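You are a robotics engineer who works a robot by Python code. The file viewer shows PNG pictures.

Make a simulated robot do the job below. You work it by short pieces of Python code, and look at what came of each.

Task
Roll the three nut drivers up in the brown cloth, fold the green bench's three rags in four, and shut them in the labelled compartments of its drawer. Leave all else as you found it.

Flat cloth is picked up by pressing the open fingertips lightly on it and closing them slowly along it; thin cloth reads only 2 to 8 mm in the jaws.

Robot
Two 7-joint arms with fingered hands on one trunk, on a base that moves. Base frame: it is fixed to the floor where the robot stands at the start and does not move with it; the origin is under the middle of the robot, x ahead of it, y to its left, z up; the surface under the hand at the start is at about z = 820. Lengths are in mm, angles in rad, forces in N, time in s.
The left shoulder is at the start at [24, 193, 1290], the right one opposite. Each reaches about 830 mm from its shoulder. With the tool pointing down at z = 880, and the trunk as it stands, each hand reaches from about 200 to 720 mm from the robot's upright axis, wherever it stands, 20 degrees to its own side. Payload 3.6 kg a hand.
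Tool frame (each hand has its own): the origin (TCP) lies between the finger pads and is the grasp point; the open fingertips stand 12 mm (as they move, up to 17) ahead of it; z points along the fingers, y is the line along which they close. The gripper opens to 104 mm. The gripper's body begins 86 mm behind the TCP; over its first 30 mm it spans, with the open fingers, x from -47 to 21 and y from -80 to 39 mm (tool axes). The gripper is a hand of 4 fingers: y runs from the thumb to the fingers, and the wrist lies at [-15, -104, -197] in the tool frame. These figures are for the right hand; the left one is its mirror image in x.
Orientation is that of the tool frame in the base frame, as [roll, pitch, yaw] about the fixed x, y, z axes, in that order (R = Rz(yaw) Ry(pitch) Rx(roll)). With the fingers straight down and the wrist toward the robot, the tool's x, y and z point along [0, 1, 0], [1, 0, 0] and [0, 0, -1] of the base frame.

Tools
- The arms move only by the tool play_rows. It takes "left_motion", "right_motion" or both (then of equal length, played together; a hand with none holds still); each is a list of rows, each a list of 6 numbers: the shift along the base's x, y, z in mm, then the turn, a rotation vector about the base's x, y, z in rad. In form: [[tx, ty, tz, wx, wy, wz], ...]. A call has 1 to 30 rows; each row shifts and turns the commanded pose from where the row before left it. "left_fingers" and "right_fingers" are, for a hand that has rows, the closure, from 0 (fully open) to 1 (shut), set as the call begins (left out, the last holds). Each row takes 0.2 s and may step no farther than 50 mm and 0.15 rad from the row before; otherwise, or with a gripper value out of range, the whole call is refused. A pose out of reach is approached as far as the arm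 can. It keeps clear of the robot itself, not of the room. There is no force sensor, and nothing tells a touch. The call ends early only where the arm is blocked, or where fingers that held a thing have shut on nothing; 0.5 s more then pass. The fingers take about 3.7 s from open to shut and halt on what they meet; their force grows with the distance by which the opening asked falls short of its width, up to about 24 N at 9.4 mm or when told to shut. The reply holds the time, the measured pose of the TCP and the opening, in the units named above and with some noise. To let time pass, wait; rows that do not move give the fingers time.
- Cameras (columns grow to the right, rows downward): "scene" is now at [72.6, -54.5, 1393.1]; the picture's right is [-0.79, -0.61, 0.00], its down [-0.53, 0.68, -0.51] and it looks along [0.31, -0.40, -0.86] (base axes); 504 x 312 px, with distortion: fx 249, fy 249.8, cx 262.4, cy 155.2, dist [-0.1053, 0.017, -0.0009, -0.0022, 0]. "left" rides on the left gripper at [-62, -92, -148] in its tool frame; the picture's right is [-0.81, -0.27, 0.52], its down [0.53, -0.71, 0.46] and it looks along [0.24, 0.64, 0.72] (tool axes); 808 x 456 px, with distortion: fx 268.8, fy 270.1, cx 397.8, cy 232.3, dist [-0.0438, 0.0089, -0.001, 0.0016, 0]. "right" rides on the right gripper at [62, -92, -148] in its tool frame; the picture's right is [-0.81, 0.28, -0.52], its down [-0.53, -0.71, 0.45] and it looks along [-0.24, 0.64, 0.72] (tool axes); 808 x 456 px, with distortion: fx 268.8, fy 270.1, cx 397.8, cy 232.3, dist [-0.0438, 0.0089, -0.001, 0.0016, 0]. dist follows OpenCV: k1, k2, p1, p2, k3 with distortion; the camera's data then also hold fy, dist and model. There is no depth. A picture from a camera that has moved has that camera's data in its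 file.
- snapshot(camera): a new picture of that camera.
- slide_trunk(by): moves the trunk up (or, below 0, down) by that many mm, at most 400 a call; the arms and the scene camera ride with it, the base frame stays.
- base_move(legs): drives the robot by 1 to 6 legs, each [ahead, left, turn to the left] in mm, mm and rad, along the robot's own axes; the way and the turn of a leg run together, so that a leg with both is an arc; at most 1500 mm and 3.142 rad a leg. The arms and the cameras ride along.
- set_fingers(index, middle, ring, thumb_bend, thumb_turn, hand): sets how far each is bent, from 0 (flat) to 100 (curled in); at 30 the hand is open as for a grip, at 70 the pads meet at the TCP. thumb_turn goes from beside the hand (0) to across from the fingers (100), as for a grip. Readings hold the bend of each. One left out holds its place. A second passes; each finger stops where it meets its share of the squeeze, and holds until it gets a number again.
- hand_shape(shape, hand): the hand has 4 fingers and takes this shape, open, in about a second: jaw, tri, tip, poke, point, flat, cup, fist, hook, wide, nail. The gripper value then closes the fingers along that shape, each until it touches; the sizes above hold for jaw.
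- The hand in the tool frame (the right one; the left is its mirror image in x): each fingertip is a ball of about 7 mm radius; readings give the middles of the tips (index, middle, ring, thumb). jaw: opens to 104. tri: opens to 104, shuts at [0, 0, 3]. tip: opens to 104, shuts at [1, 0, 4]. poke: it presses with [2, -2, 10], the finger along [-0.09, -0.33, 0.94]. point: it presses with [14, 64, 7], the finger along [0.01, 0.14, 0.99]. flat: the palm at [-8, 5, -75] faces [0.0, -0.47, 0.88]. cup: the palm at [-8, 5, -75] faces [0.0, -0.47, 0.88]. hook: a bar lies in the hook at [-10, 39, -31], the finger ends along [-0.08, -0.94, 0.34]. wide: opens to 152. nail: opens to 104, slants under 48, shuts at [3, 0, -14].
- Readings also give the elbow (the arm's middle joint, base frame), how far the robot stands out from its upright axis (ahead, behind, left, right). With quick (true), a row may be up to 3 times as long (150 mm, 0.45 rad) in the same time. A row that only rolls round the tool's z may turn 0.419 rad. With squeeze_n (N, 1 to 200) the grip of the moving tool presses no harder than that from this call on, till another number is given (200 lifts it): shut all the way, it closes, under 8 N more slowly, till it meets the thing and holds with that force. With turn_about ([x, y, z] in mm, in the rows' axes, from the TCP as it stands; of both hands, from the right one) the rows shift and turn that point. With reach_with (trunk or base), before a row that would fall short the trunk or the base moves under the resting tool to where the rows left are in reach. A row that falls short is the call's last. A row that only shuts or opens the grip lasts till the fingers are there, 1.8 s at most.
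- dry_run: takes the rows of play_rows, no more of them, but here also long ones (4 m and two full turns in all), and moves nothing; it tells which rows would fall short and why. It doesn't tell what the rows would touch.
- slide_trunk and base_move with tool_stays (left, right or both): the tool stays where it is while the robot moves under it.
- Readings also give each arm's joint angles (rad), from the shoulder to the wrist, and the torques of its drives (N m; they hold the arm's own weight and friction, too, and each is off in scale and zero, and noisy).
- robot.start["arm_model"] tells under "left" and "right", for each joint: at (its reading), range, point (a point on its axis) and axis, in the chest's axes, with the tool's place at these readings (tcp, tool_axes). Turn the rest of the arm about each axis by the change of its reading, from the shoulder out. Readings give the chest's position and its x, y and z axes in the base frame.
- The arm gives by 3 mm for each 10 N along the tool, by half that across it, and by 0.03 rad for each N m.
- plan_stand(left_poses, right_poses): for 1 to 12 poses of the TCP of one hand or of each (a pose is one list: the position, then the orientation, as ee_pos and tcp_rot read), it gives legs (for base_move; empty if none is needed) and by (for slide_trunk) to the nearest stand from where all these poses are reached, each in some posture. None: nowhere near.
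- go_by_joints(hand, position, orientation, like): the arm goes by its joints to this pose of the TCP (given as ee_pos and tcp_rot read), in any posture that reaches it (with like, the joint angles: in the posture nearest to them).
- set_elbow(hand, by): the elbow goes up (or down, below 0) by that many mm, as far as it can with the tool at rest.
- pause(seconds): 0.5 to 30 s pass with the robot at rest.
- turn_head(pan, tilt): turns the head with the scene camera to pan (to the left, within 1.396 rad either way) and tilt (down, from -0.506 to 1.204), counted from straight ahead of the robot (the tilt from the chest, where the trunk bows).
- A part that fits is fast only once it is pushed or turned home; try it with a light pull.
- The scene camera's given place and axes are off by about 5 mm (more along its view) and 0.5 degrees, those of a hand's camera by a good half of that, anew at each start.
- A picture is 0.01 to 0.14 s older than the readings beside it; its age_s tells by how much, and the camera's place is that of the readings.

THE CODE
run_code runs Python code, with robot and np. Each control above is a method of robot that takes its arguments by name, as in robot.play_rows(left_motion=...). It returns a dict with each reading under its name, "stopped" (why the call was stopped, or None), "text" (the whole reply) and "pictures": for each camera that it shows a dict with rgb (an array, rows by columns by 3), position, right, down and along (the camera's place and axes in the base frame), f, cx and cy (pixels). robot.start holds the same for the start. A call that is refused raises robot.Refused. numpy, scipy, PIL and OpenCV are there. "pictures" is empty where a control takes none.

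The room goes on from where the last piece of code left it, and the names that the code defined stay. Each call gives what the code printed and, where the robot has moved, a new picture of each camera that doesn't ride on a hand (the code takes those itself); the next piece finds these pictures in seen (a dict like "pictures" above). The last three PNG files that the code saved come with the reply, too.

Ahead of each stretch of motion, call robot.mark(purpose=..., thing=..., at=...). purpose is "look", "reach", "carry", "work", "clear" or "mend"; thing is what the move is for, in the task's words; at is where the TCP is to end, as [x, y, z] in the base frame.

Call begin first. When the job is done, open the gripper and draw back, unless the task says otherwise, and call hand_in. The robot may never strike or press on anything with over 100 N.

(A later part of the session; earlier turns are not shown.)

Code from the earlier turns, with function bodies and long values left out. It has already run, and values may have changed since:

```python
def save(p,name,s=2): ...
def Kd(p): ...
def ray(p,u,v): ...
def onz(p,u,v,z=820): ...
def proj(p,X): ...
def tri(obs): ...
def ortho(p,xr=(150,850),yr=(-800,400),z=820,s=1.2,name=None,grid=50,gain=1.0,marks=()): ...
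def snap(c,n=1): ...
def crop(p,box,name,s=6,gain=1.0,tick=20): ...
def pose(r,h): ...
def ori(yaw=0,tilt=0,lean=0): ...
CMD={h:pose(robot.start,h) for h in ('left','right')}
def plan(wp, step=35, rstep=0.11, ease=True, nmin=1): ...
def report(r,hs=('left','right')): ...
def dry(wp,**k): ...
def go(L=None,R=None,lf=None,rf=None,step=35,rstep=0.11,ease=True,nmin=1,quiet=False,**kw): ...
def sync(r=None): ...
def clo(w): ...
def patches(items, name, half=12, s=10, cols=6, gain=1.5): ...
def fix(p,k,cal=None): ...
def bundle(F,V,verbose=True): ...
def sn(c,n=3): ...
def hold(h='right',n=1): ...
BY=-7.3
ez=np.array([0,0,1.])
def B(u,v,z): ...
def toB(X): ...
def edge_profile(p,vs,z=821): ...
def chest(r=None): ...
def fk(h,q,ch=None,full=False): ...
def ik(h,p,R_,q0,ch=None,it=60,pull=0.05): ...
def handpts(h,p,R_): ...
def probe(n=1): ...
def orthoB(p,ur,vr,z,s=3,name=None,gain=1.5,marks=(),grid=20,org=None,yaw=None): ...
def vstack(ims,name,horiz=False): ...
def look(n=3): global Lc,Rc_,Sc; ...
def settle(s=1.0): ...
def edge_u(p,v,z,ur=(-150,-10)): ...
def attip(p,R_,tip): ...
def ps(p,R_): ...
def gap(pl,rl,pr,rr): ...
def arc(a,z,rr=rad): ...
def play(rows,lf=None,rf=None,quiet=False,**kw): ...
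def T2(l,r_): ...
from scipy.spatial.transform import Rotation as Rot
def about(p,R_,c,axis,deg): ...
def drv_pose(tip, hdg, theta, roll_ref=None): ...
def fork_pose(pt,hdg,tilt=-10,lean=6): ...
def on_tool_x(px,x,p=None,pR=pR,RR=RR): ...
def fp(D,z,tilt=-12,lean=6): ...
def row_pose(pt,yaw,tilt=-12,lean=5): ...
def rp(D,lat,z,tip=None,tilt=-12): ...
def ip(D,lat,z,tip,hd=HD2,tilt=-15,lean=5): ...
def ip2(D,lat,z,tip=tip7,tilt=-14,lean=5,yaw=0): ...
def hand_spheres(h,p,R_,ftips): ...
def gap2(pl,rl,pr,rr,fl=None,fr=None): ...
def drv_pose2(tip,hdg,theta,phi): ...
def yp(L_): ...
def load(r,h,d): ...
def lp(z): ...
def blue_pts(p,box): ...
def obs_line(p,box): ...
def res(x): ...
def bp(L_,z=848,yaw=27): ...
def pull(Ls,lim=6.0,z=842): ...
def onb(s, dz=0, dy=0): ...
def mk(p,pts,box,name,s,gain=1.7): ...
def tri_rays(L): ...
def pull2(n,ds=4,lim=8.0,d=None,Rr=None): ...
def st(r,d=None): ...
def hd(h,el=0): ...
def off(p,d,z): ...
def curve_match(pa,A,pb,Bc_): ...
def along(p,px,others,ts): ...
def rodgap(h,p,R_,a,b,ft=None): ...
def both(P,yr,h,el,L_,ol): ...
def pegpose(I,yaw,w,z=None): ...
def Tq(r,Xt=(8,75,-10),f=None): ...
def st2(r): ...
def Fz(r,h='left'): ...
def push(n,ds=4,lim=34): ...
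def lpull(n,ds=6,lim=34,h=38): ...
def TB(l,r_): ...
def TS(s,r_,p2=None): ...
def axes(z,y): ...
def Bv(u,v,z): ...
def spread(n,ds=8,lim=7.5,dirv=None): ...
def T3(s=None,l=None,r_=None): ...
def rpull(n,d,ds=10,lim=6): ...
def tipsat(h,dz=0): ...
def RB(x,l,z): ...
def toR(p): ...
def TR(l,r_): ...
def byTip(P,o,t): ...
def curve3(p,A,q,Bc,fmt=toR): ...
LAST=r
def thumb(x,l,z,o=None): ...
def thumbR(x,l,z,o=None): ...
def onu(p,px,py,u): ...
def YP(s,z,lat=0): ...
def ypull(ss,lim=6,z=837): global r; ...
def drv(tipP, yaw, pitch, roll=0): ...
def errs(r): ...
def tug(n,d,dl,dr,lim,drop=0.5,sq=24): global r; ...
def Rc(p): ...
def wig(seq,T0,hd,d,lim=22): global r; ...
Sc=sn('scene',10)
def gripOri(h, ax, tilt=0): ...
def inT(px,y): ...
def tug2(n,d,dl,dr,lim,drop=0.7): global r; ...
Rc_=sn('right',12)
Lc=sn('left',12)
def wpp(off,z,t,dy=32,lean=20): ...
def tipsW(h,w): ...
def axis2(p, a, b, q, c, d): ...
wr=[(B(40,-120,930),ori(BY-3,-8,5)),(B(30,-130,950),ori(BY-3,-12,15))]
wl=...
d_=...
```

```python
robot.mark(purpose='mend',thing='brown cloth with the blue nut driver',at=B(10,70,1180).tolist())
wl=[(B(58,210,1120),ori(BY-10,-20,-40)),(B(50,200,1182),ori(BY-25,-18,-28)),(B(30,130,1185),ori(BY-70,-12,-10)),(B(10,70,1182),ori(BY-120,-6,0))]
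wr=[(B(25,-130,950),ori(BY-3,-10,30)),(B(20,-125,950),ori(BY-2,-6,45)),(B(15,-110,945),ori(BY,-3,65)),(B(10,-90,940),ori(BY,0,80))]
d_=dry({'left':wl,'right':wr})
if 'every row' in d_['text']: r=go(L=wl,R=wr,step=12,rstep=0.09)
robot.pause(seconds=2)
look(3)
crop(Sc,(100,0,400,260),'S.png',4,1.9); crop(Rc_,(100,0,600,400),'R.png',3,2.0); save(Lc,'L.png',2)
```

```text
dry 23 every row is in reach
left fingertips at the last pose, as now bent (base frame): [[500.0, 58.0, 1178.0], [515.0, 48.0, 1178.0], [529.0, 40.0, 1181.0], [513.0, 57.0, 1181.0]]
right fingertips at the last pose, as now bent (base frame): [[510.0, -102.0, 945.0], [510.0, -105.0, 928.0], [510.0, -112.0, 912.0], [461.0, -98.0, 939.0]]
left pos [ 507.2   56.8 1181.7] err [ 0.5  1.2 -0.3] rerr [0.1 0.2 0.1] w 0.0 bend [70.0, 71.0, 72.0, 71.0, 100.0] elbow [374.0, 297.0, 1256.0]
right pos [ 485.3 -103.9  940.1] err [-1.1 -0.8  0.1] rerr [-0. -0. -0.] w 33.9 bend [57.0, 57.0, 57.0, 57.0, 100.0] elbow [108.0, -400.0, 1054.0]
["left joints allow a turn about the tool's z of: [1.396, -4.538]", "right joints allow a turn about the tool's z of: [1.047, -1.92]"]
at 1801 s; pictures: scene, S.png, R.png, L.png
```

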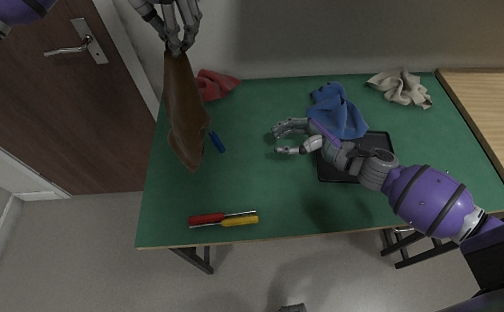

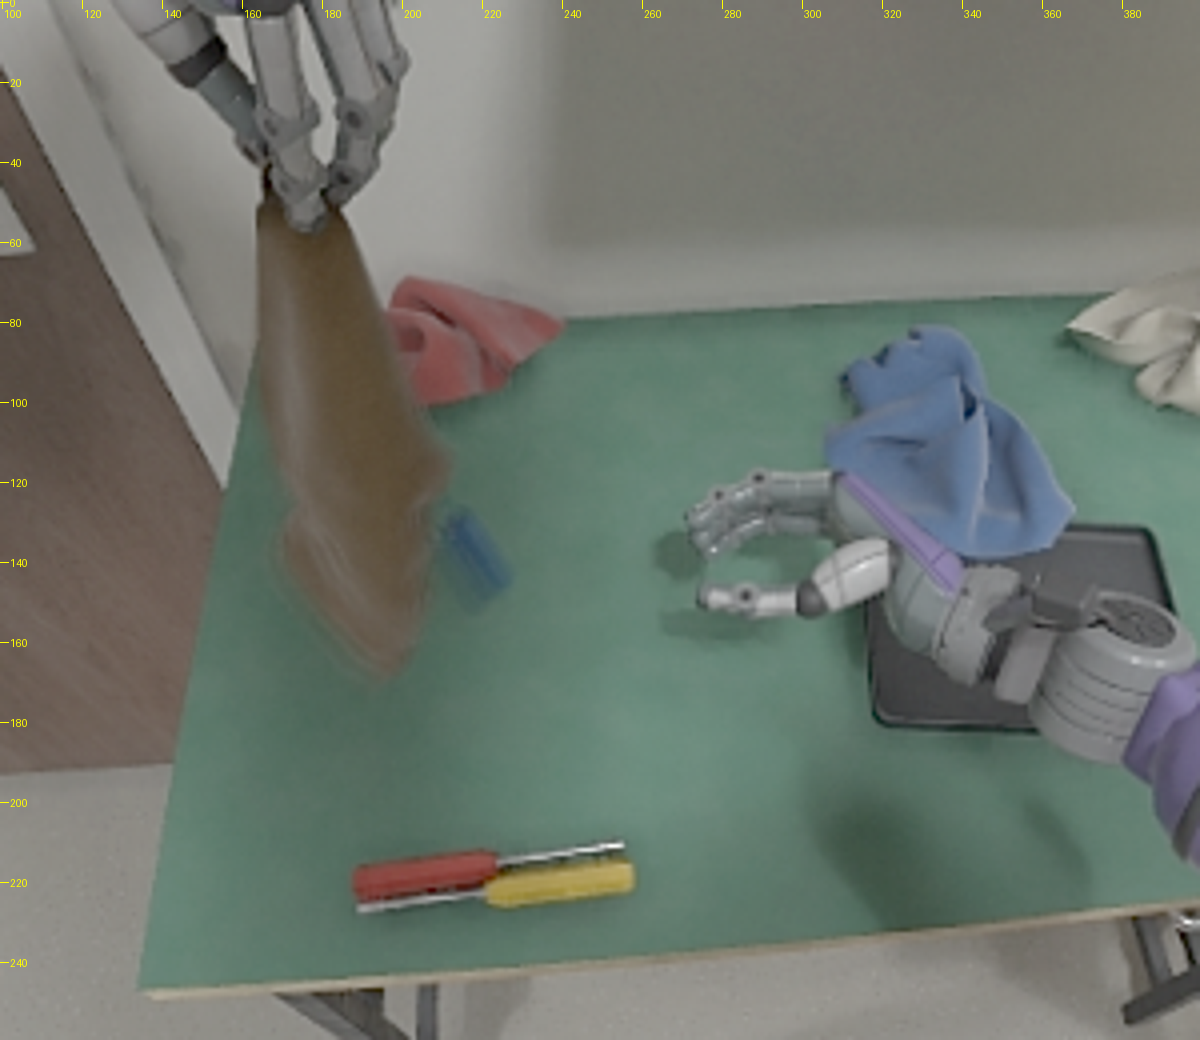

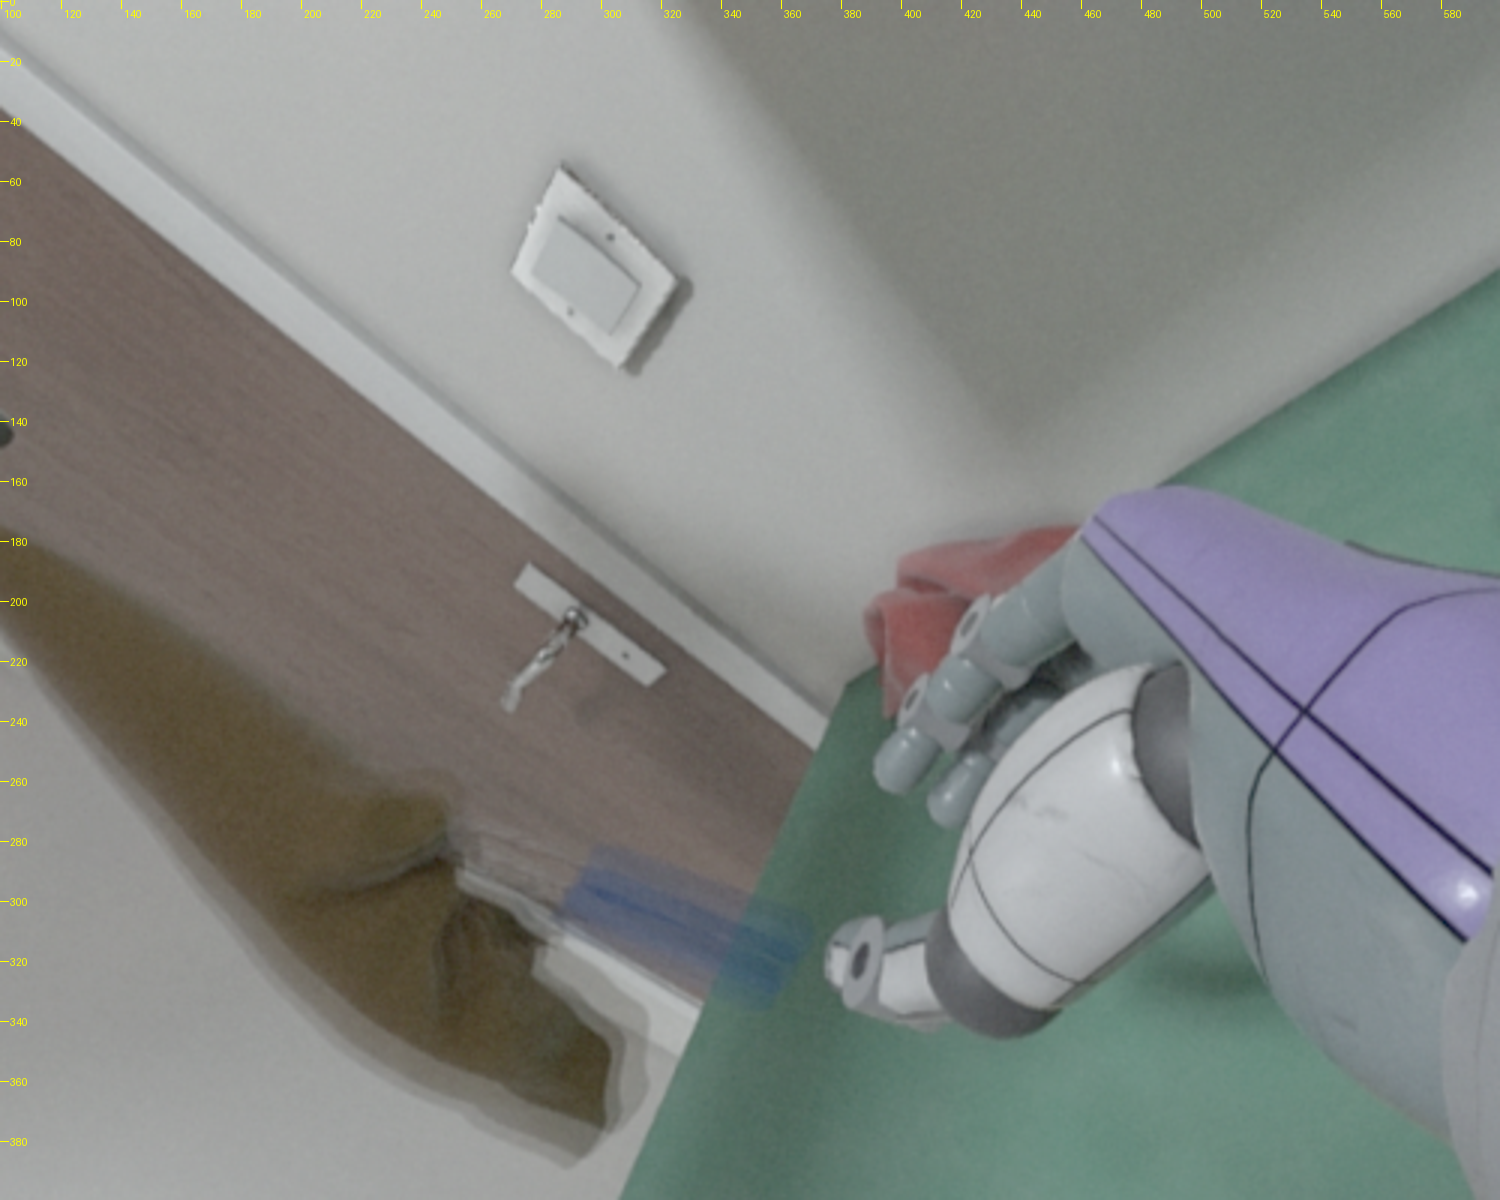

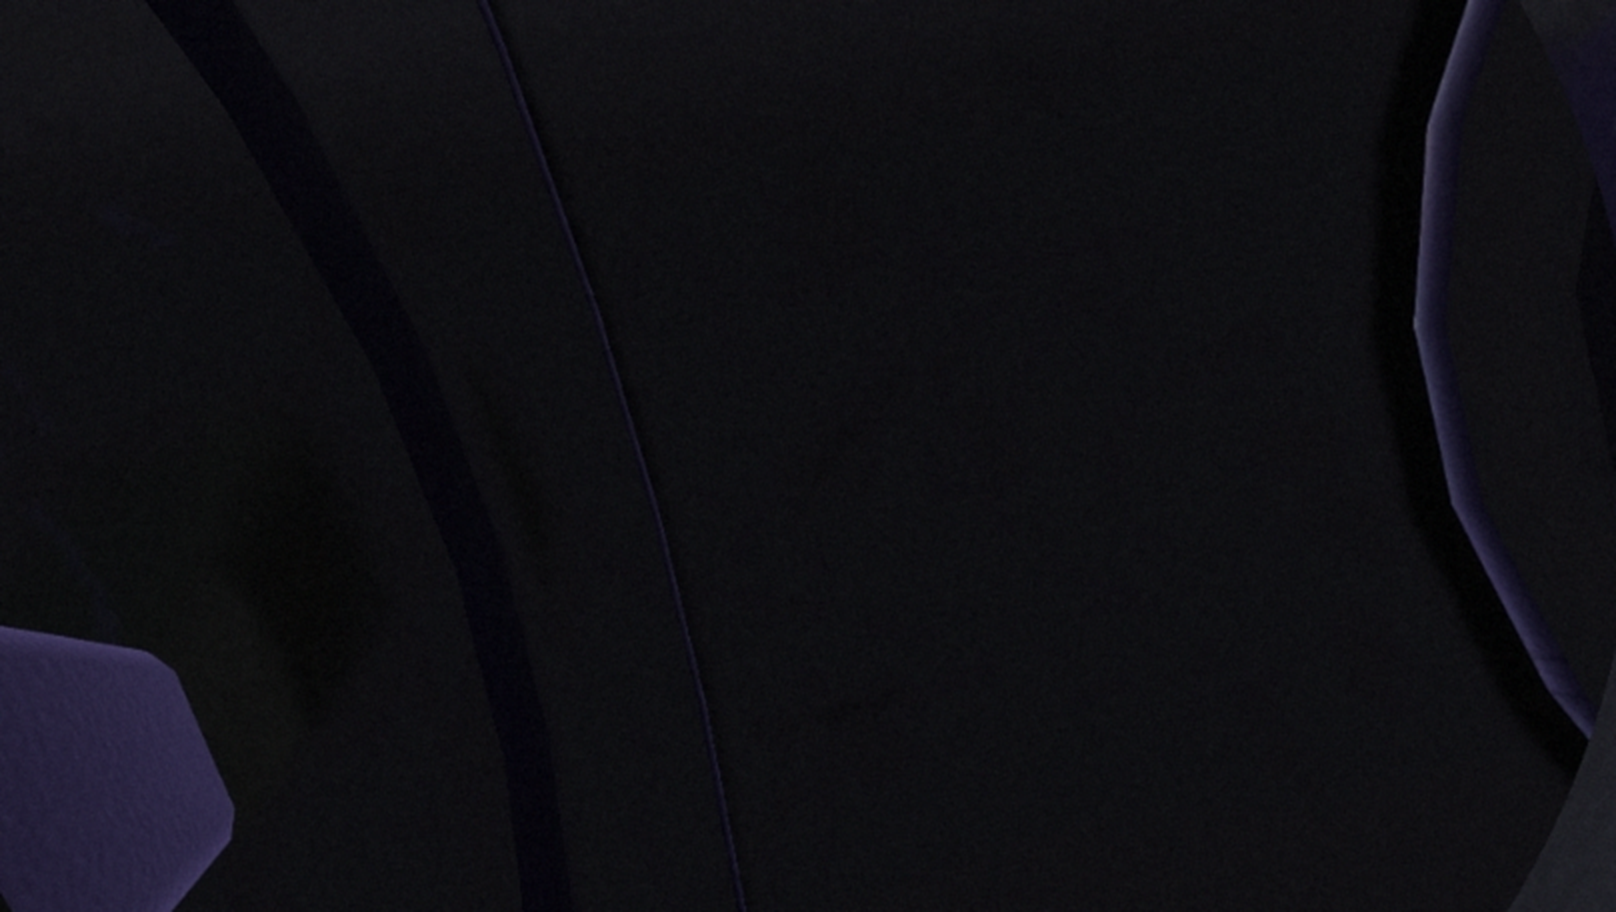

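```python
robot.pause(seconds=8)
look(1)
crop(Sc,(150,30,300,190),'S.png',7,1.9); crop(Rc_,(150,200,450,400),'R.png',5,2.0)
def bluec(p,box):
    im=p['rgb'].astype(float); x0,y0,x1,y1=box; s=im[y0:y1,x0:x1]
    m=(s[...,2]>s[...,0]*1.8+5)&(s[...,2]>s[...,1]*1.25)
    yy,xx=np.nonzero(m); return xx.mean()+x0,yy.mean()+y0,m.sum()
for i in range(6):
    p=sn('right',1); print(np.round(bluec(p,(250,240,400,380)),1))
```

```text
[ 328.3  309.5 1197. ]
[ 328.2  309.5 1191. ]
[ 328.3  309.5 1205. ]
[ 328.2  309.5 1210. ]
[ 328.3  309.5 1196. ]
[ 328.3  309.5 1192. ]
at 1813 s; pictures: scene, S.png, R.png
```

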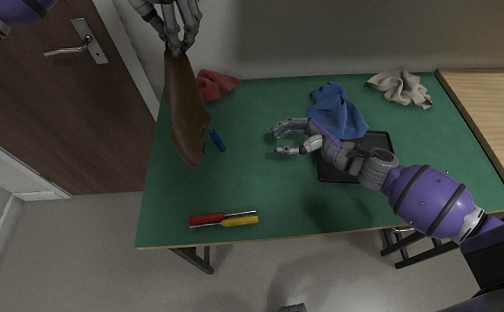

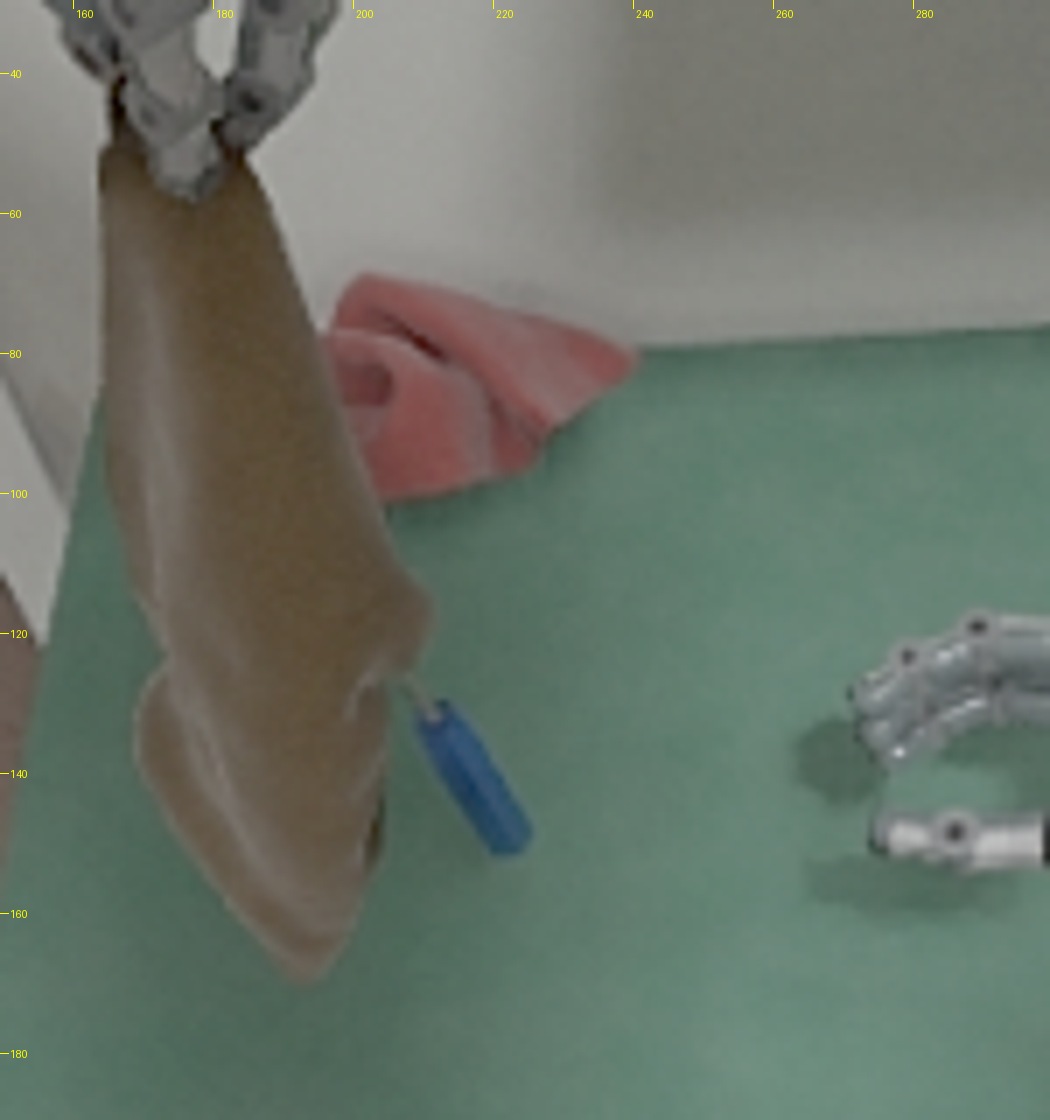

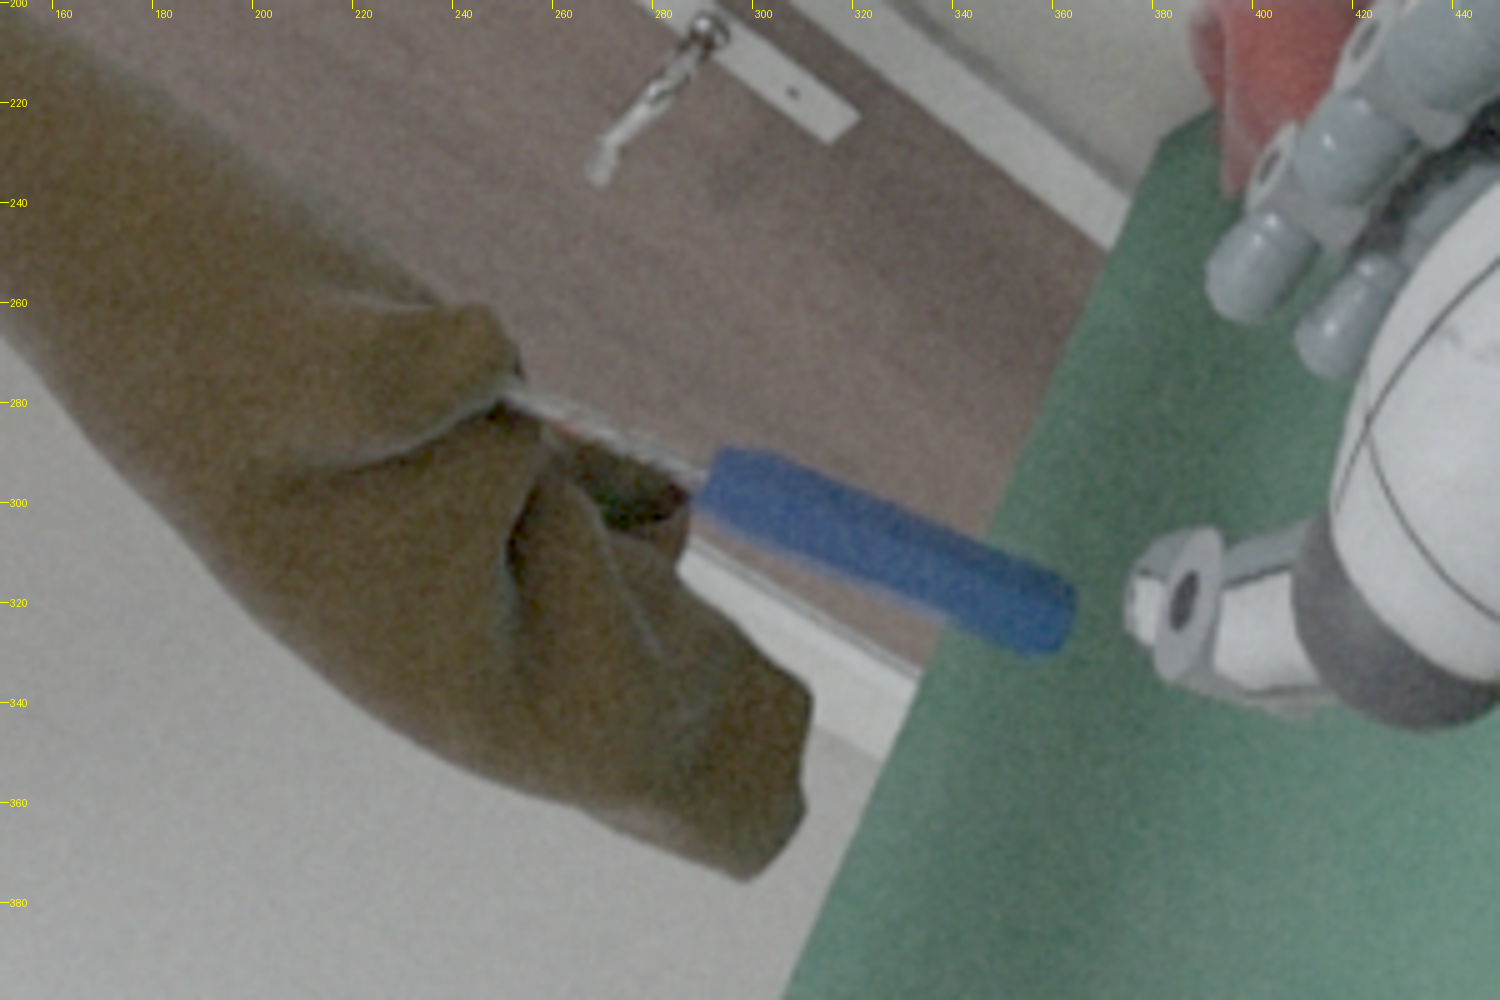

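```python
print('neck',T3((211.7,131.8),None,(290,296)))
print('butt',T3((222.3,149.3),None,(361,323)))
print('entry',T3((205,121.5),None,(250,278)))
print('low',T3((193,170),None,(299,375)))
print(LAST['left_fingertips'],LAST['left_joint angles'])
```

```text
neck (array([ 13.,  51., 971.]), array([0.9, 0.9]), 212)
butt (array([ 24.,  40., 888.]), array([0.1, 0.1]), 296)
entry (array([   9.,   57., 1012.]), array([0., 0.]), 171)
low (array([-40., 103., 904.]), array([0.1, 0.1]), 284)
[[-7.3, 3.0, 4.3], [10.8, 2.2, 4.8], [27.0, 0.3, 1.1], [4.3, -2.6, 1.6]] [1.644, 0.419, -0.99, 1.237, 2.025, -1.847, -1.23]
at 1813 s; pictures: none, as the robot has not moved
```

```python
nk=B(13,51,971); bt=B(24,40,888); ax=(nk-bt)/np.linalg.norm(nk-bt)
zt=Bv(np.cos(np.radians(108)),np.sin(np.radians(108)),0); zt-=ax*(zt@ax); zt/=np.linalg.norm(zt)
oR=Rot.from_matrix(np.c_[ax,np.cross(zt,ax),zt])
pg=nk+ax*9+zt*1
robot.mark(purpose='mend',thing='blue nut driver',at=pg.tolist())
wp=[(pg-zt*70,oR),(pg-zt*25,oR)]
d_=dry({'right':wp+[(pg,oR),(pg-ez*45,oR)]})
print(gap2(*CMD['left'],pg,oR))
if 'every row' in d_['text']:
    r=go(R=wp,step=[30,15])
look(2)
crop(Sc,(170,80,300,190),'S.png',9,1.9); crop(Rc_,(220,170,480,380),'R.png',5,2.0)
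```

```text
dry 8 every row is in reach
right fingertips at the last pose, as now bent (base frame): [[527.0, 47.0, 942.0], [529.0, 45.0, 925.0], [533.0, 38.0, 909.0], [480.0, 36.0, 932.0]]
(np.float64(171.7), 5, 2)
right pos [509.1  13.5 983.7] err [-1.2 -0.8 -0.1] rerr [0.  0.1 0. ] w 33.9 bend [57.0, 57.0, 57.0, 57.0, 100.0] elbow [216.0, -366.0, 1064.0]
["right joints allow a turn about the tool's z of: [1.047, -1.396]"]
at 1815 s; pictures: scene, S.png, R.png
```

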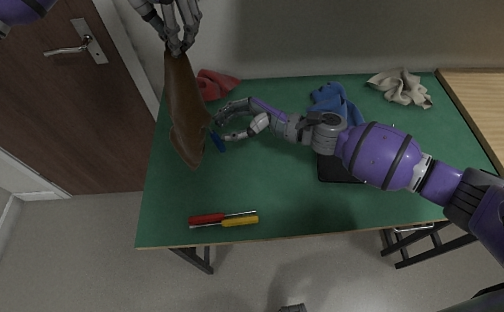

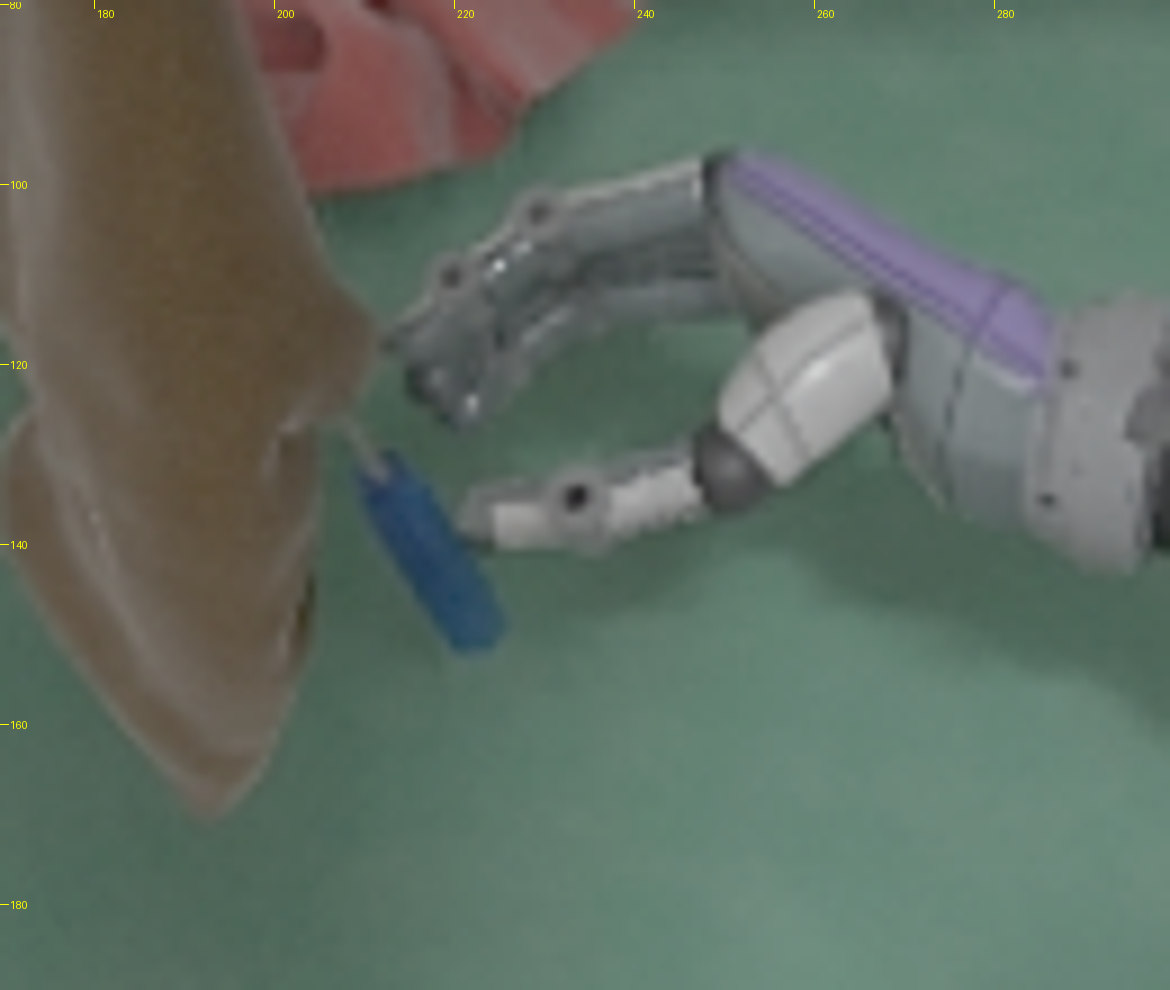

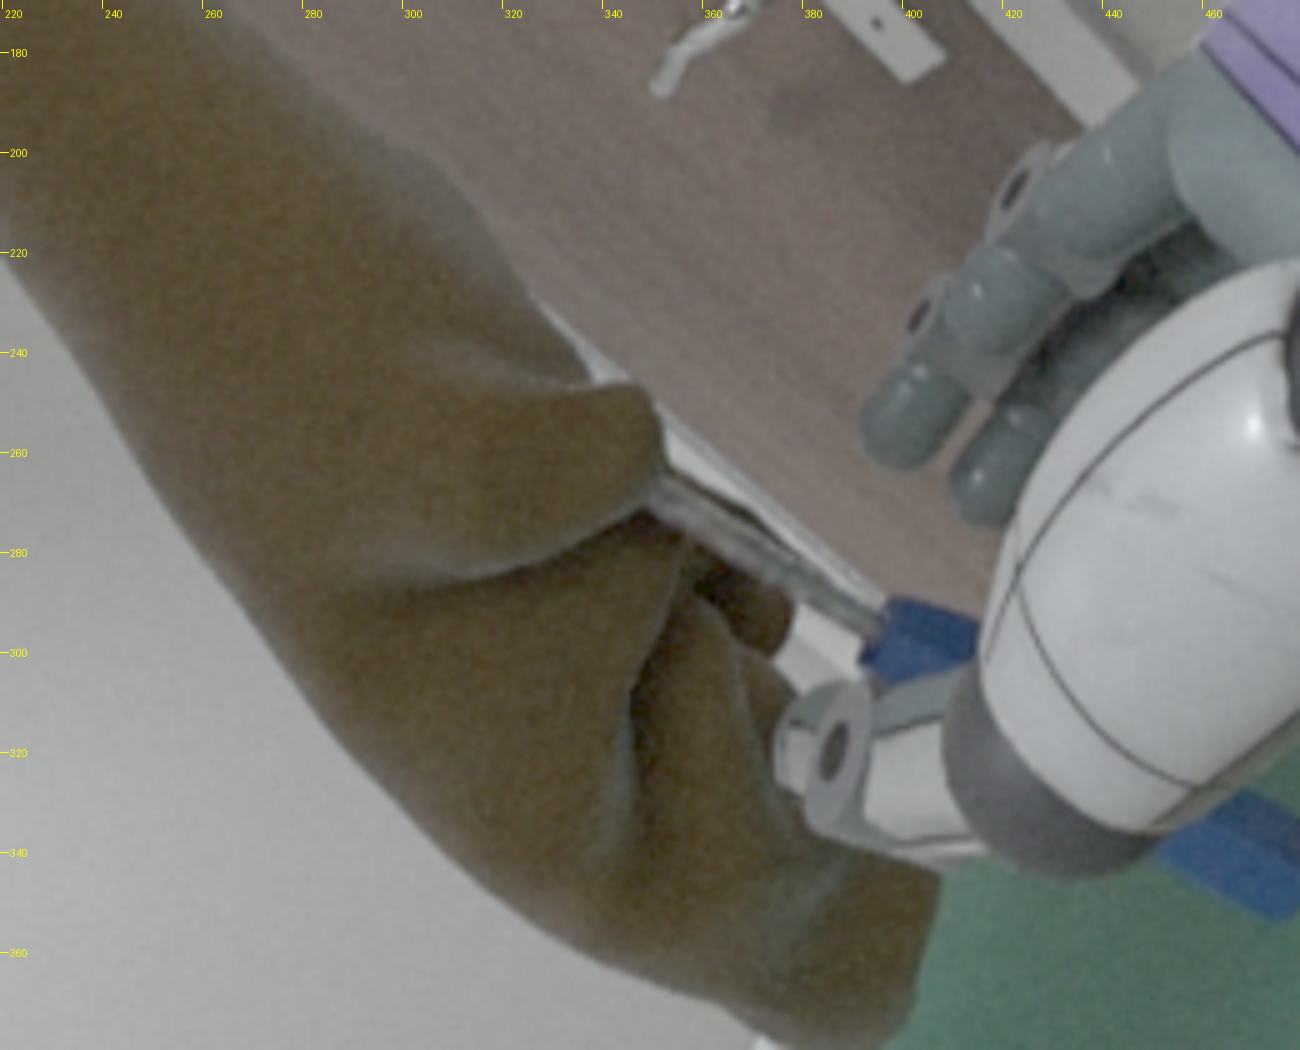

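```python
X,e_,_=T3((211.7,131.8),None,(396,296)); print(X,e_,oR.inv().apply(B(*X)-CMD['right'][0]))
nk=0.5*(nk+B(*X)); pg=nk+ax*11+zt*1
r=go(R=[(pg,oR)],step=9,quiet=True)
r=play(hold('right',6),rf=1,squeeze_n=24)
print(r['right_fingertips'])
look(2)
crop(Sc,(170,80,300,190),'S.png',9,1.9); crop(Rc_,(280,170,500,380),'R.png',6,2.0)
```

```text
[ 15.  51. 970.] [0.6 0.6] [-10.24340921   1.81048112  23.58036726]
right pos [505.1  38.  981.1] err [-1.8 -0.8 -0. ] rerr [0.  0.1 0. ] w 0.0 bend [70.0, 72.0, 72.0, 71.0, 100.0] elbow [222.0, -355.0, 1059.0]
["right joints allow a turn about the tool's z of: [1.047, -1.396]"]
[[7.5, 3.1, 4.1], [-9.8, -0.4, 2.7], [-27.8, -0.1, 0.4], [-0.3, -3.5, 2.0]]
at 1820 s; pictures: scene, S.png, R.png
```

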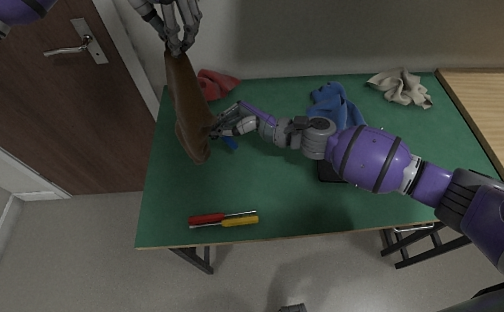

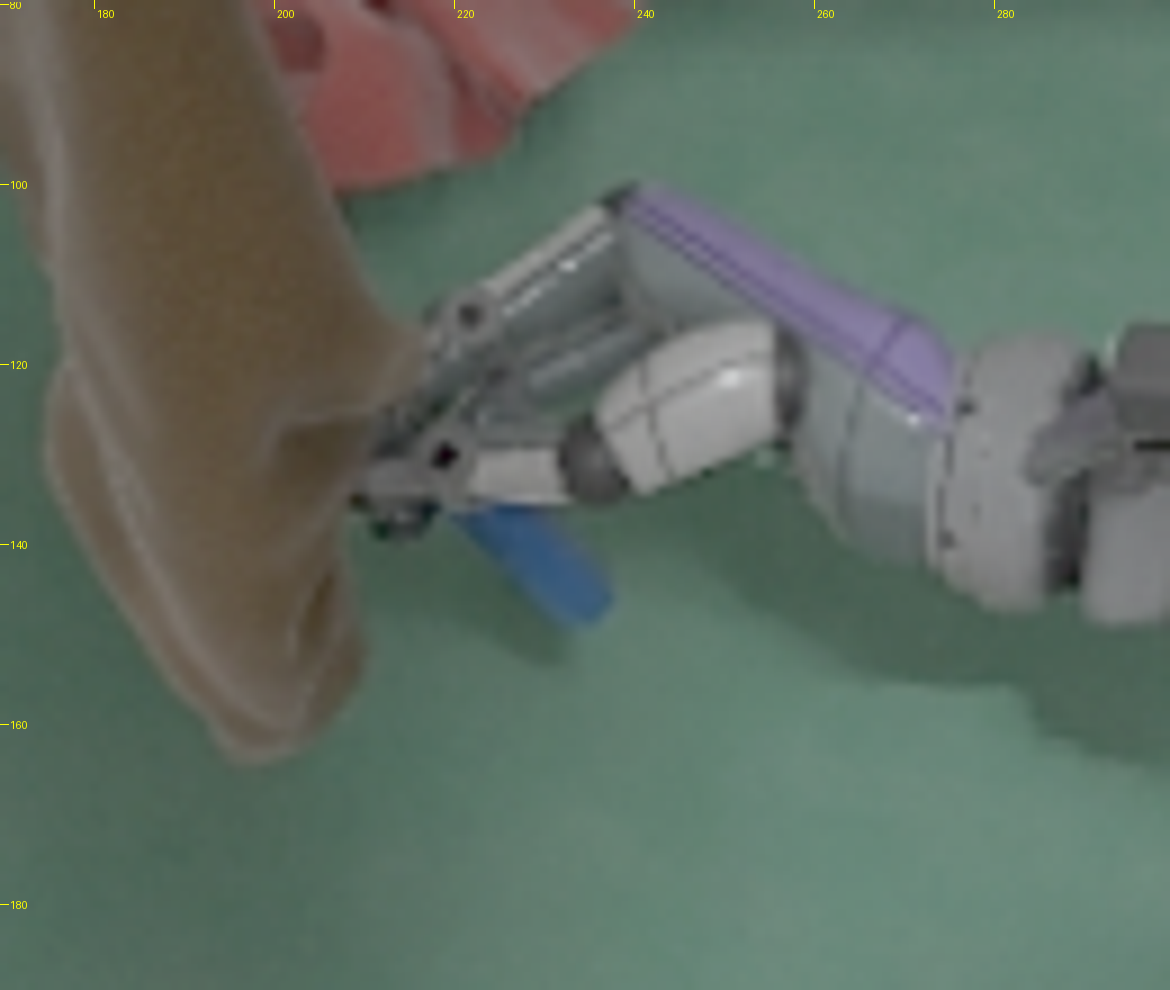

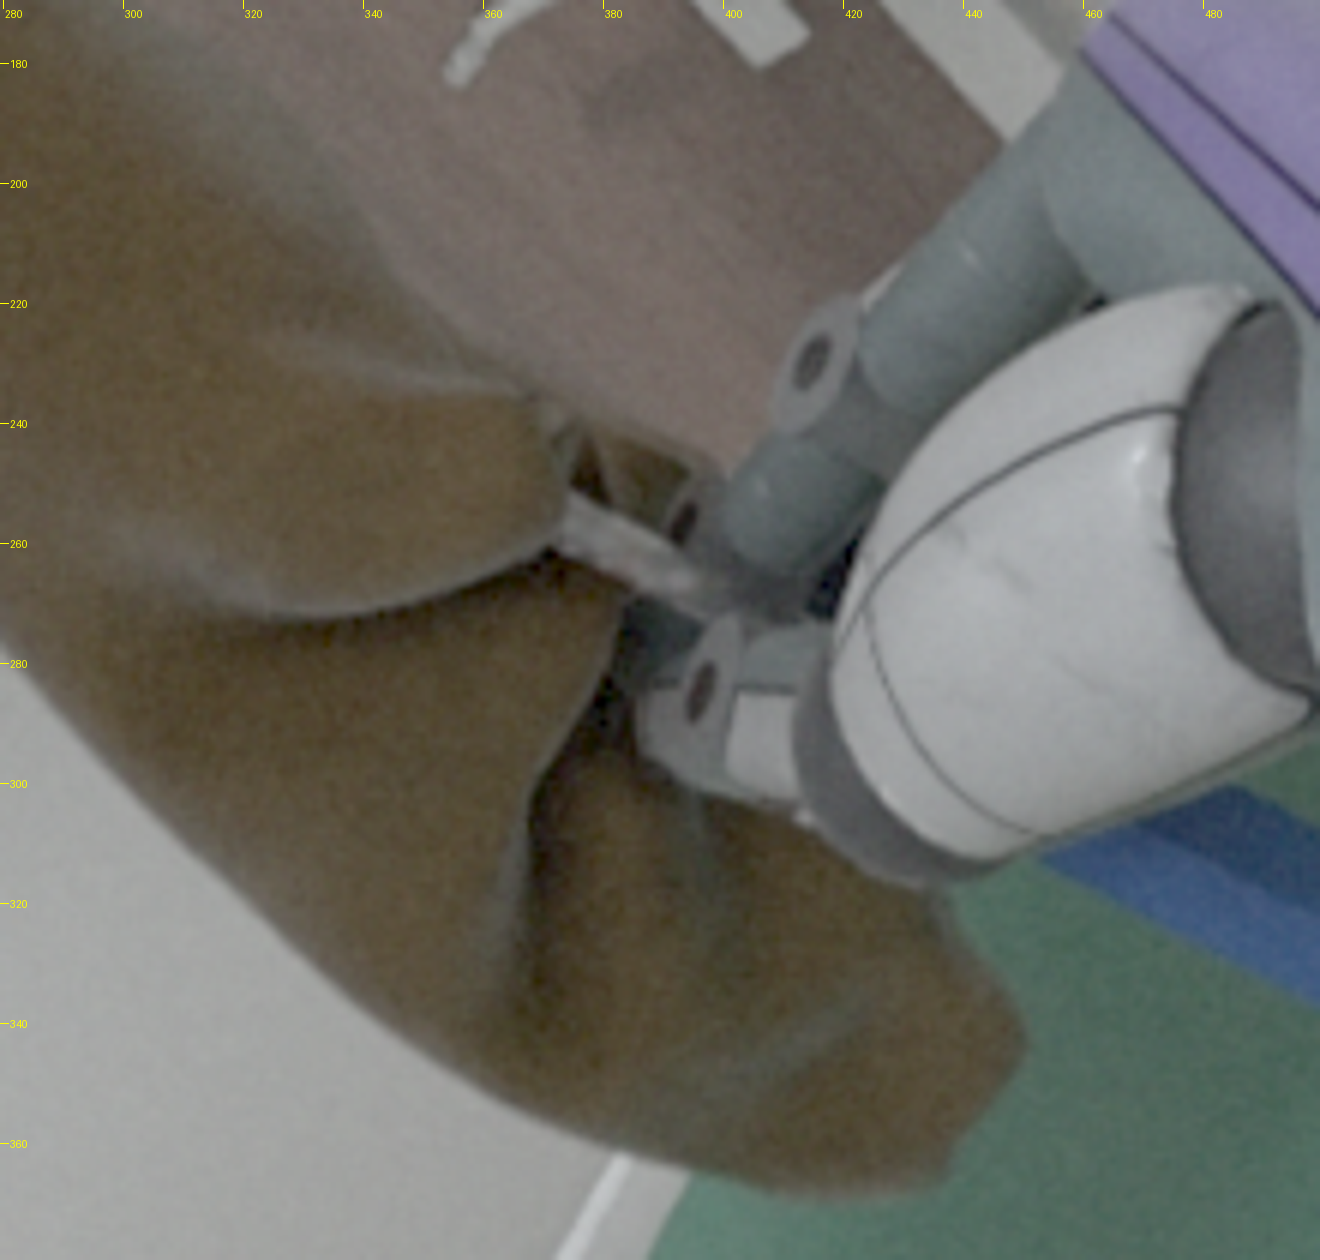

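```python
robot.mark(purpose='mend',thing='blue nut driver, drawn out of the brown cloth',at=B(28,10,950).tolist())
d=Bv(-0.125,0.34,0.932); d/=np.linalg.norm(d)
pR=B(28,10,950); pL=pR+d*225
oL=ori(BY-70,-21,0)
print(toB(pL), oL.apply([0,0,1])@d, oR.inv().apply(d))
d_=dry({'left':[(pL,oL),(pL+d*90,oL)],'right':[(pR,oR),(pR-d*20,oR)]})
if 'every row' in d_['text']:
    r=go(L=[(pL,oL)],R=[(pR,oR)],step=10,rstep=0.1)
print(r['right_fingertips'],r['left_fingertips'])
look(2)
crop(Sc,(130,10,320,190),'S.png',6,1.9); crop(Rc_,(280,170,520,380),'R.png',6,2.0); save(Lc,'L.png',2)
```

```text
[-1.27123678e-01  8.65057764e+01  1.15971583e+03] -0.9999905358372366 [0.97669471 0.06525633 0.20447264]
dry 13 every row is in reach
left fingertips at the last pose, as now bent (base frame): [[486.0, 100.0, 1241.0], [504.0, 104.0, 1240.0], [519.0, 111.0, 1243.0], [496.0, 109.0, 1242.0]]
right fingertips at the last pose, as now bent (base frame): [[519.0, -8.0, 938.0], [518.0, -12.0, 921.0], [520.0, -18.0, 904.0], [514.0, -12.0, 931.0]]
left pos [ 498.7   73.3 1159. ] err [-0.1  0.1 -0.7] rerr [0.1 0.2 0.1] w 0.0 bend [70.0, 71.0, 72.0, 71.0, 100.0] elbow [277.0, 421.0, 1201.0]
right pos [515.9  -7.  950.7] err [-1.  -0.8  0.7] rerr [-0.1  0.  -0. ] w 0.0 bend [69.0, 72.0, 72.0, 70.0, 100.0] elbow [211.0, -356.0, 1054.0]
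["left joints allow a turn about the tool's z of: [2.618, -3.142]", "right joints allow a turn about the tool's z of: [1.047, -1.047]"]
[[5.8, 3.0, 3.9], [-11.4, -1.3, 3.5], [-27.8, -0.1, 0.4], [-0.3, -3.5, 2.0]] [[-7.3, 3.0, 4.3], [10.8, 2.2, 4.8], [27.0, 0.3, 1.1], [4.3, -2.6, 1.6]]
at 1824 s; pictures: scene, S.png, R.png, L.png
```

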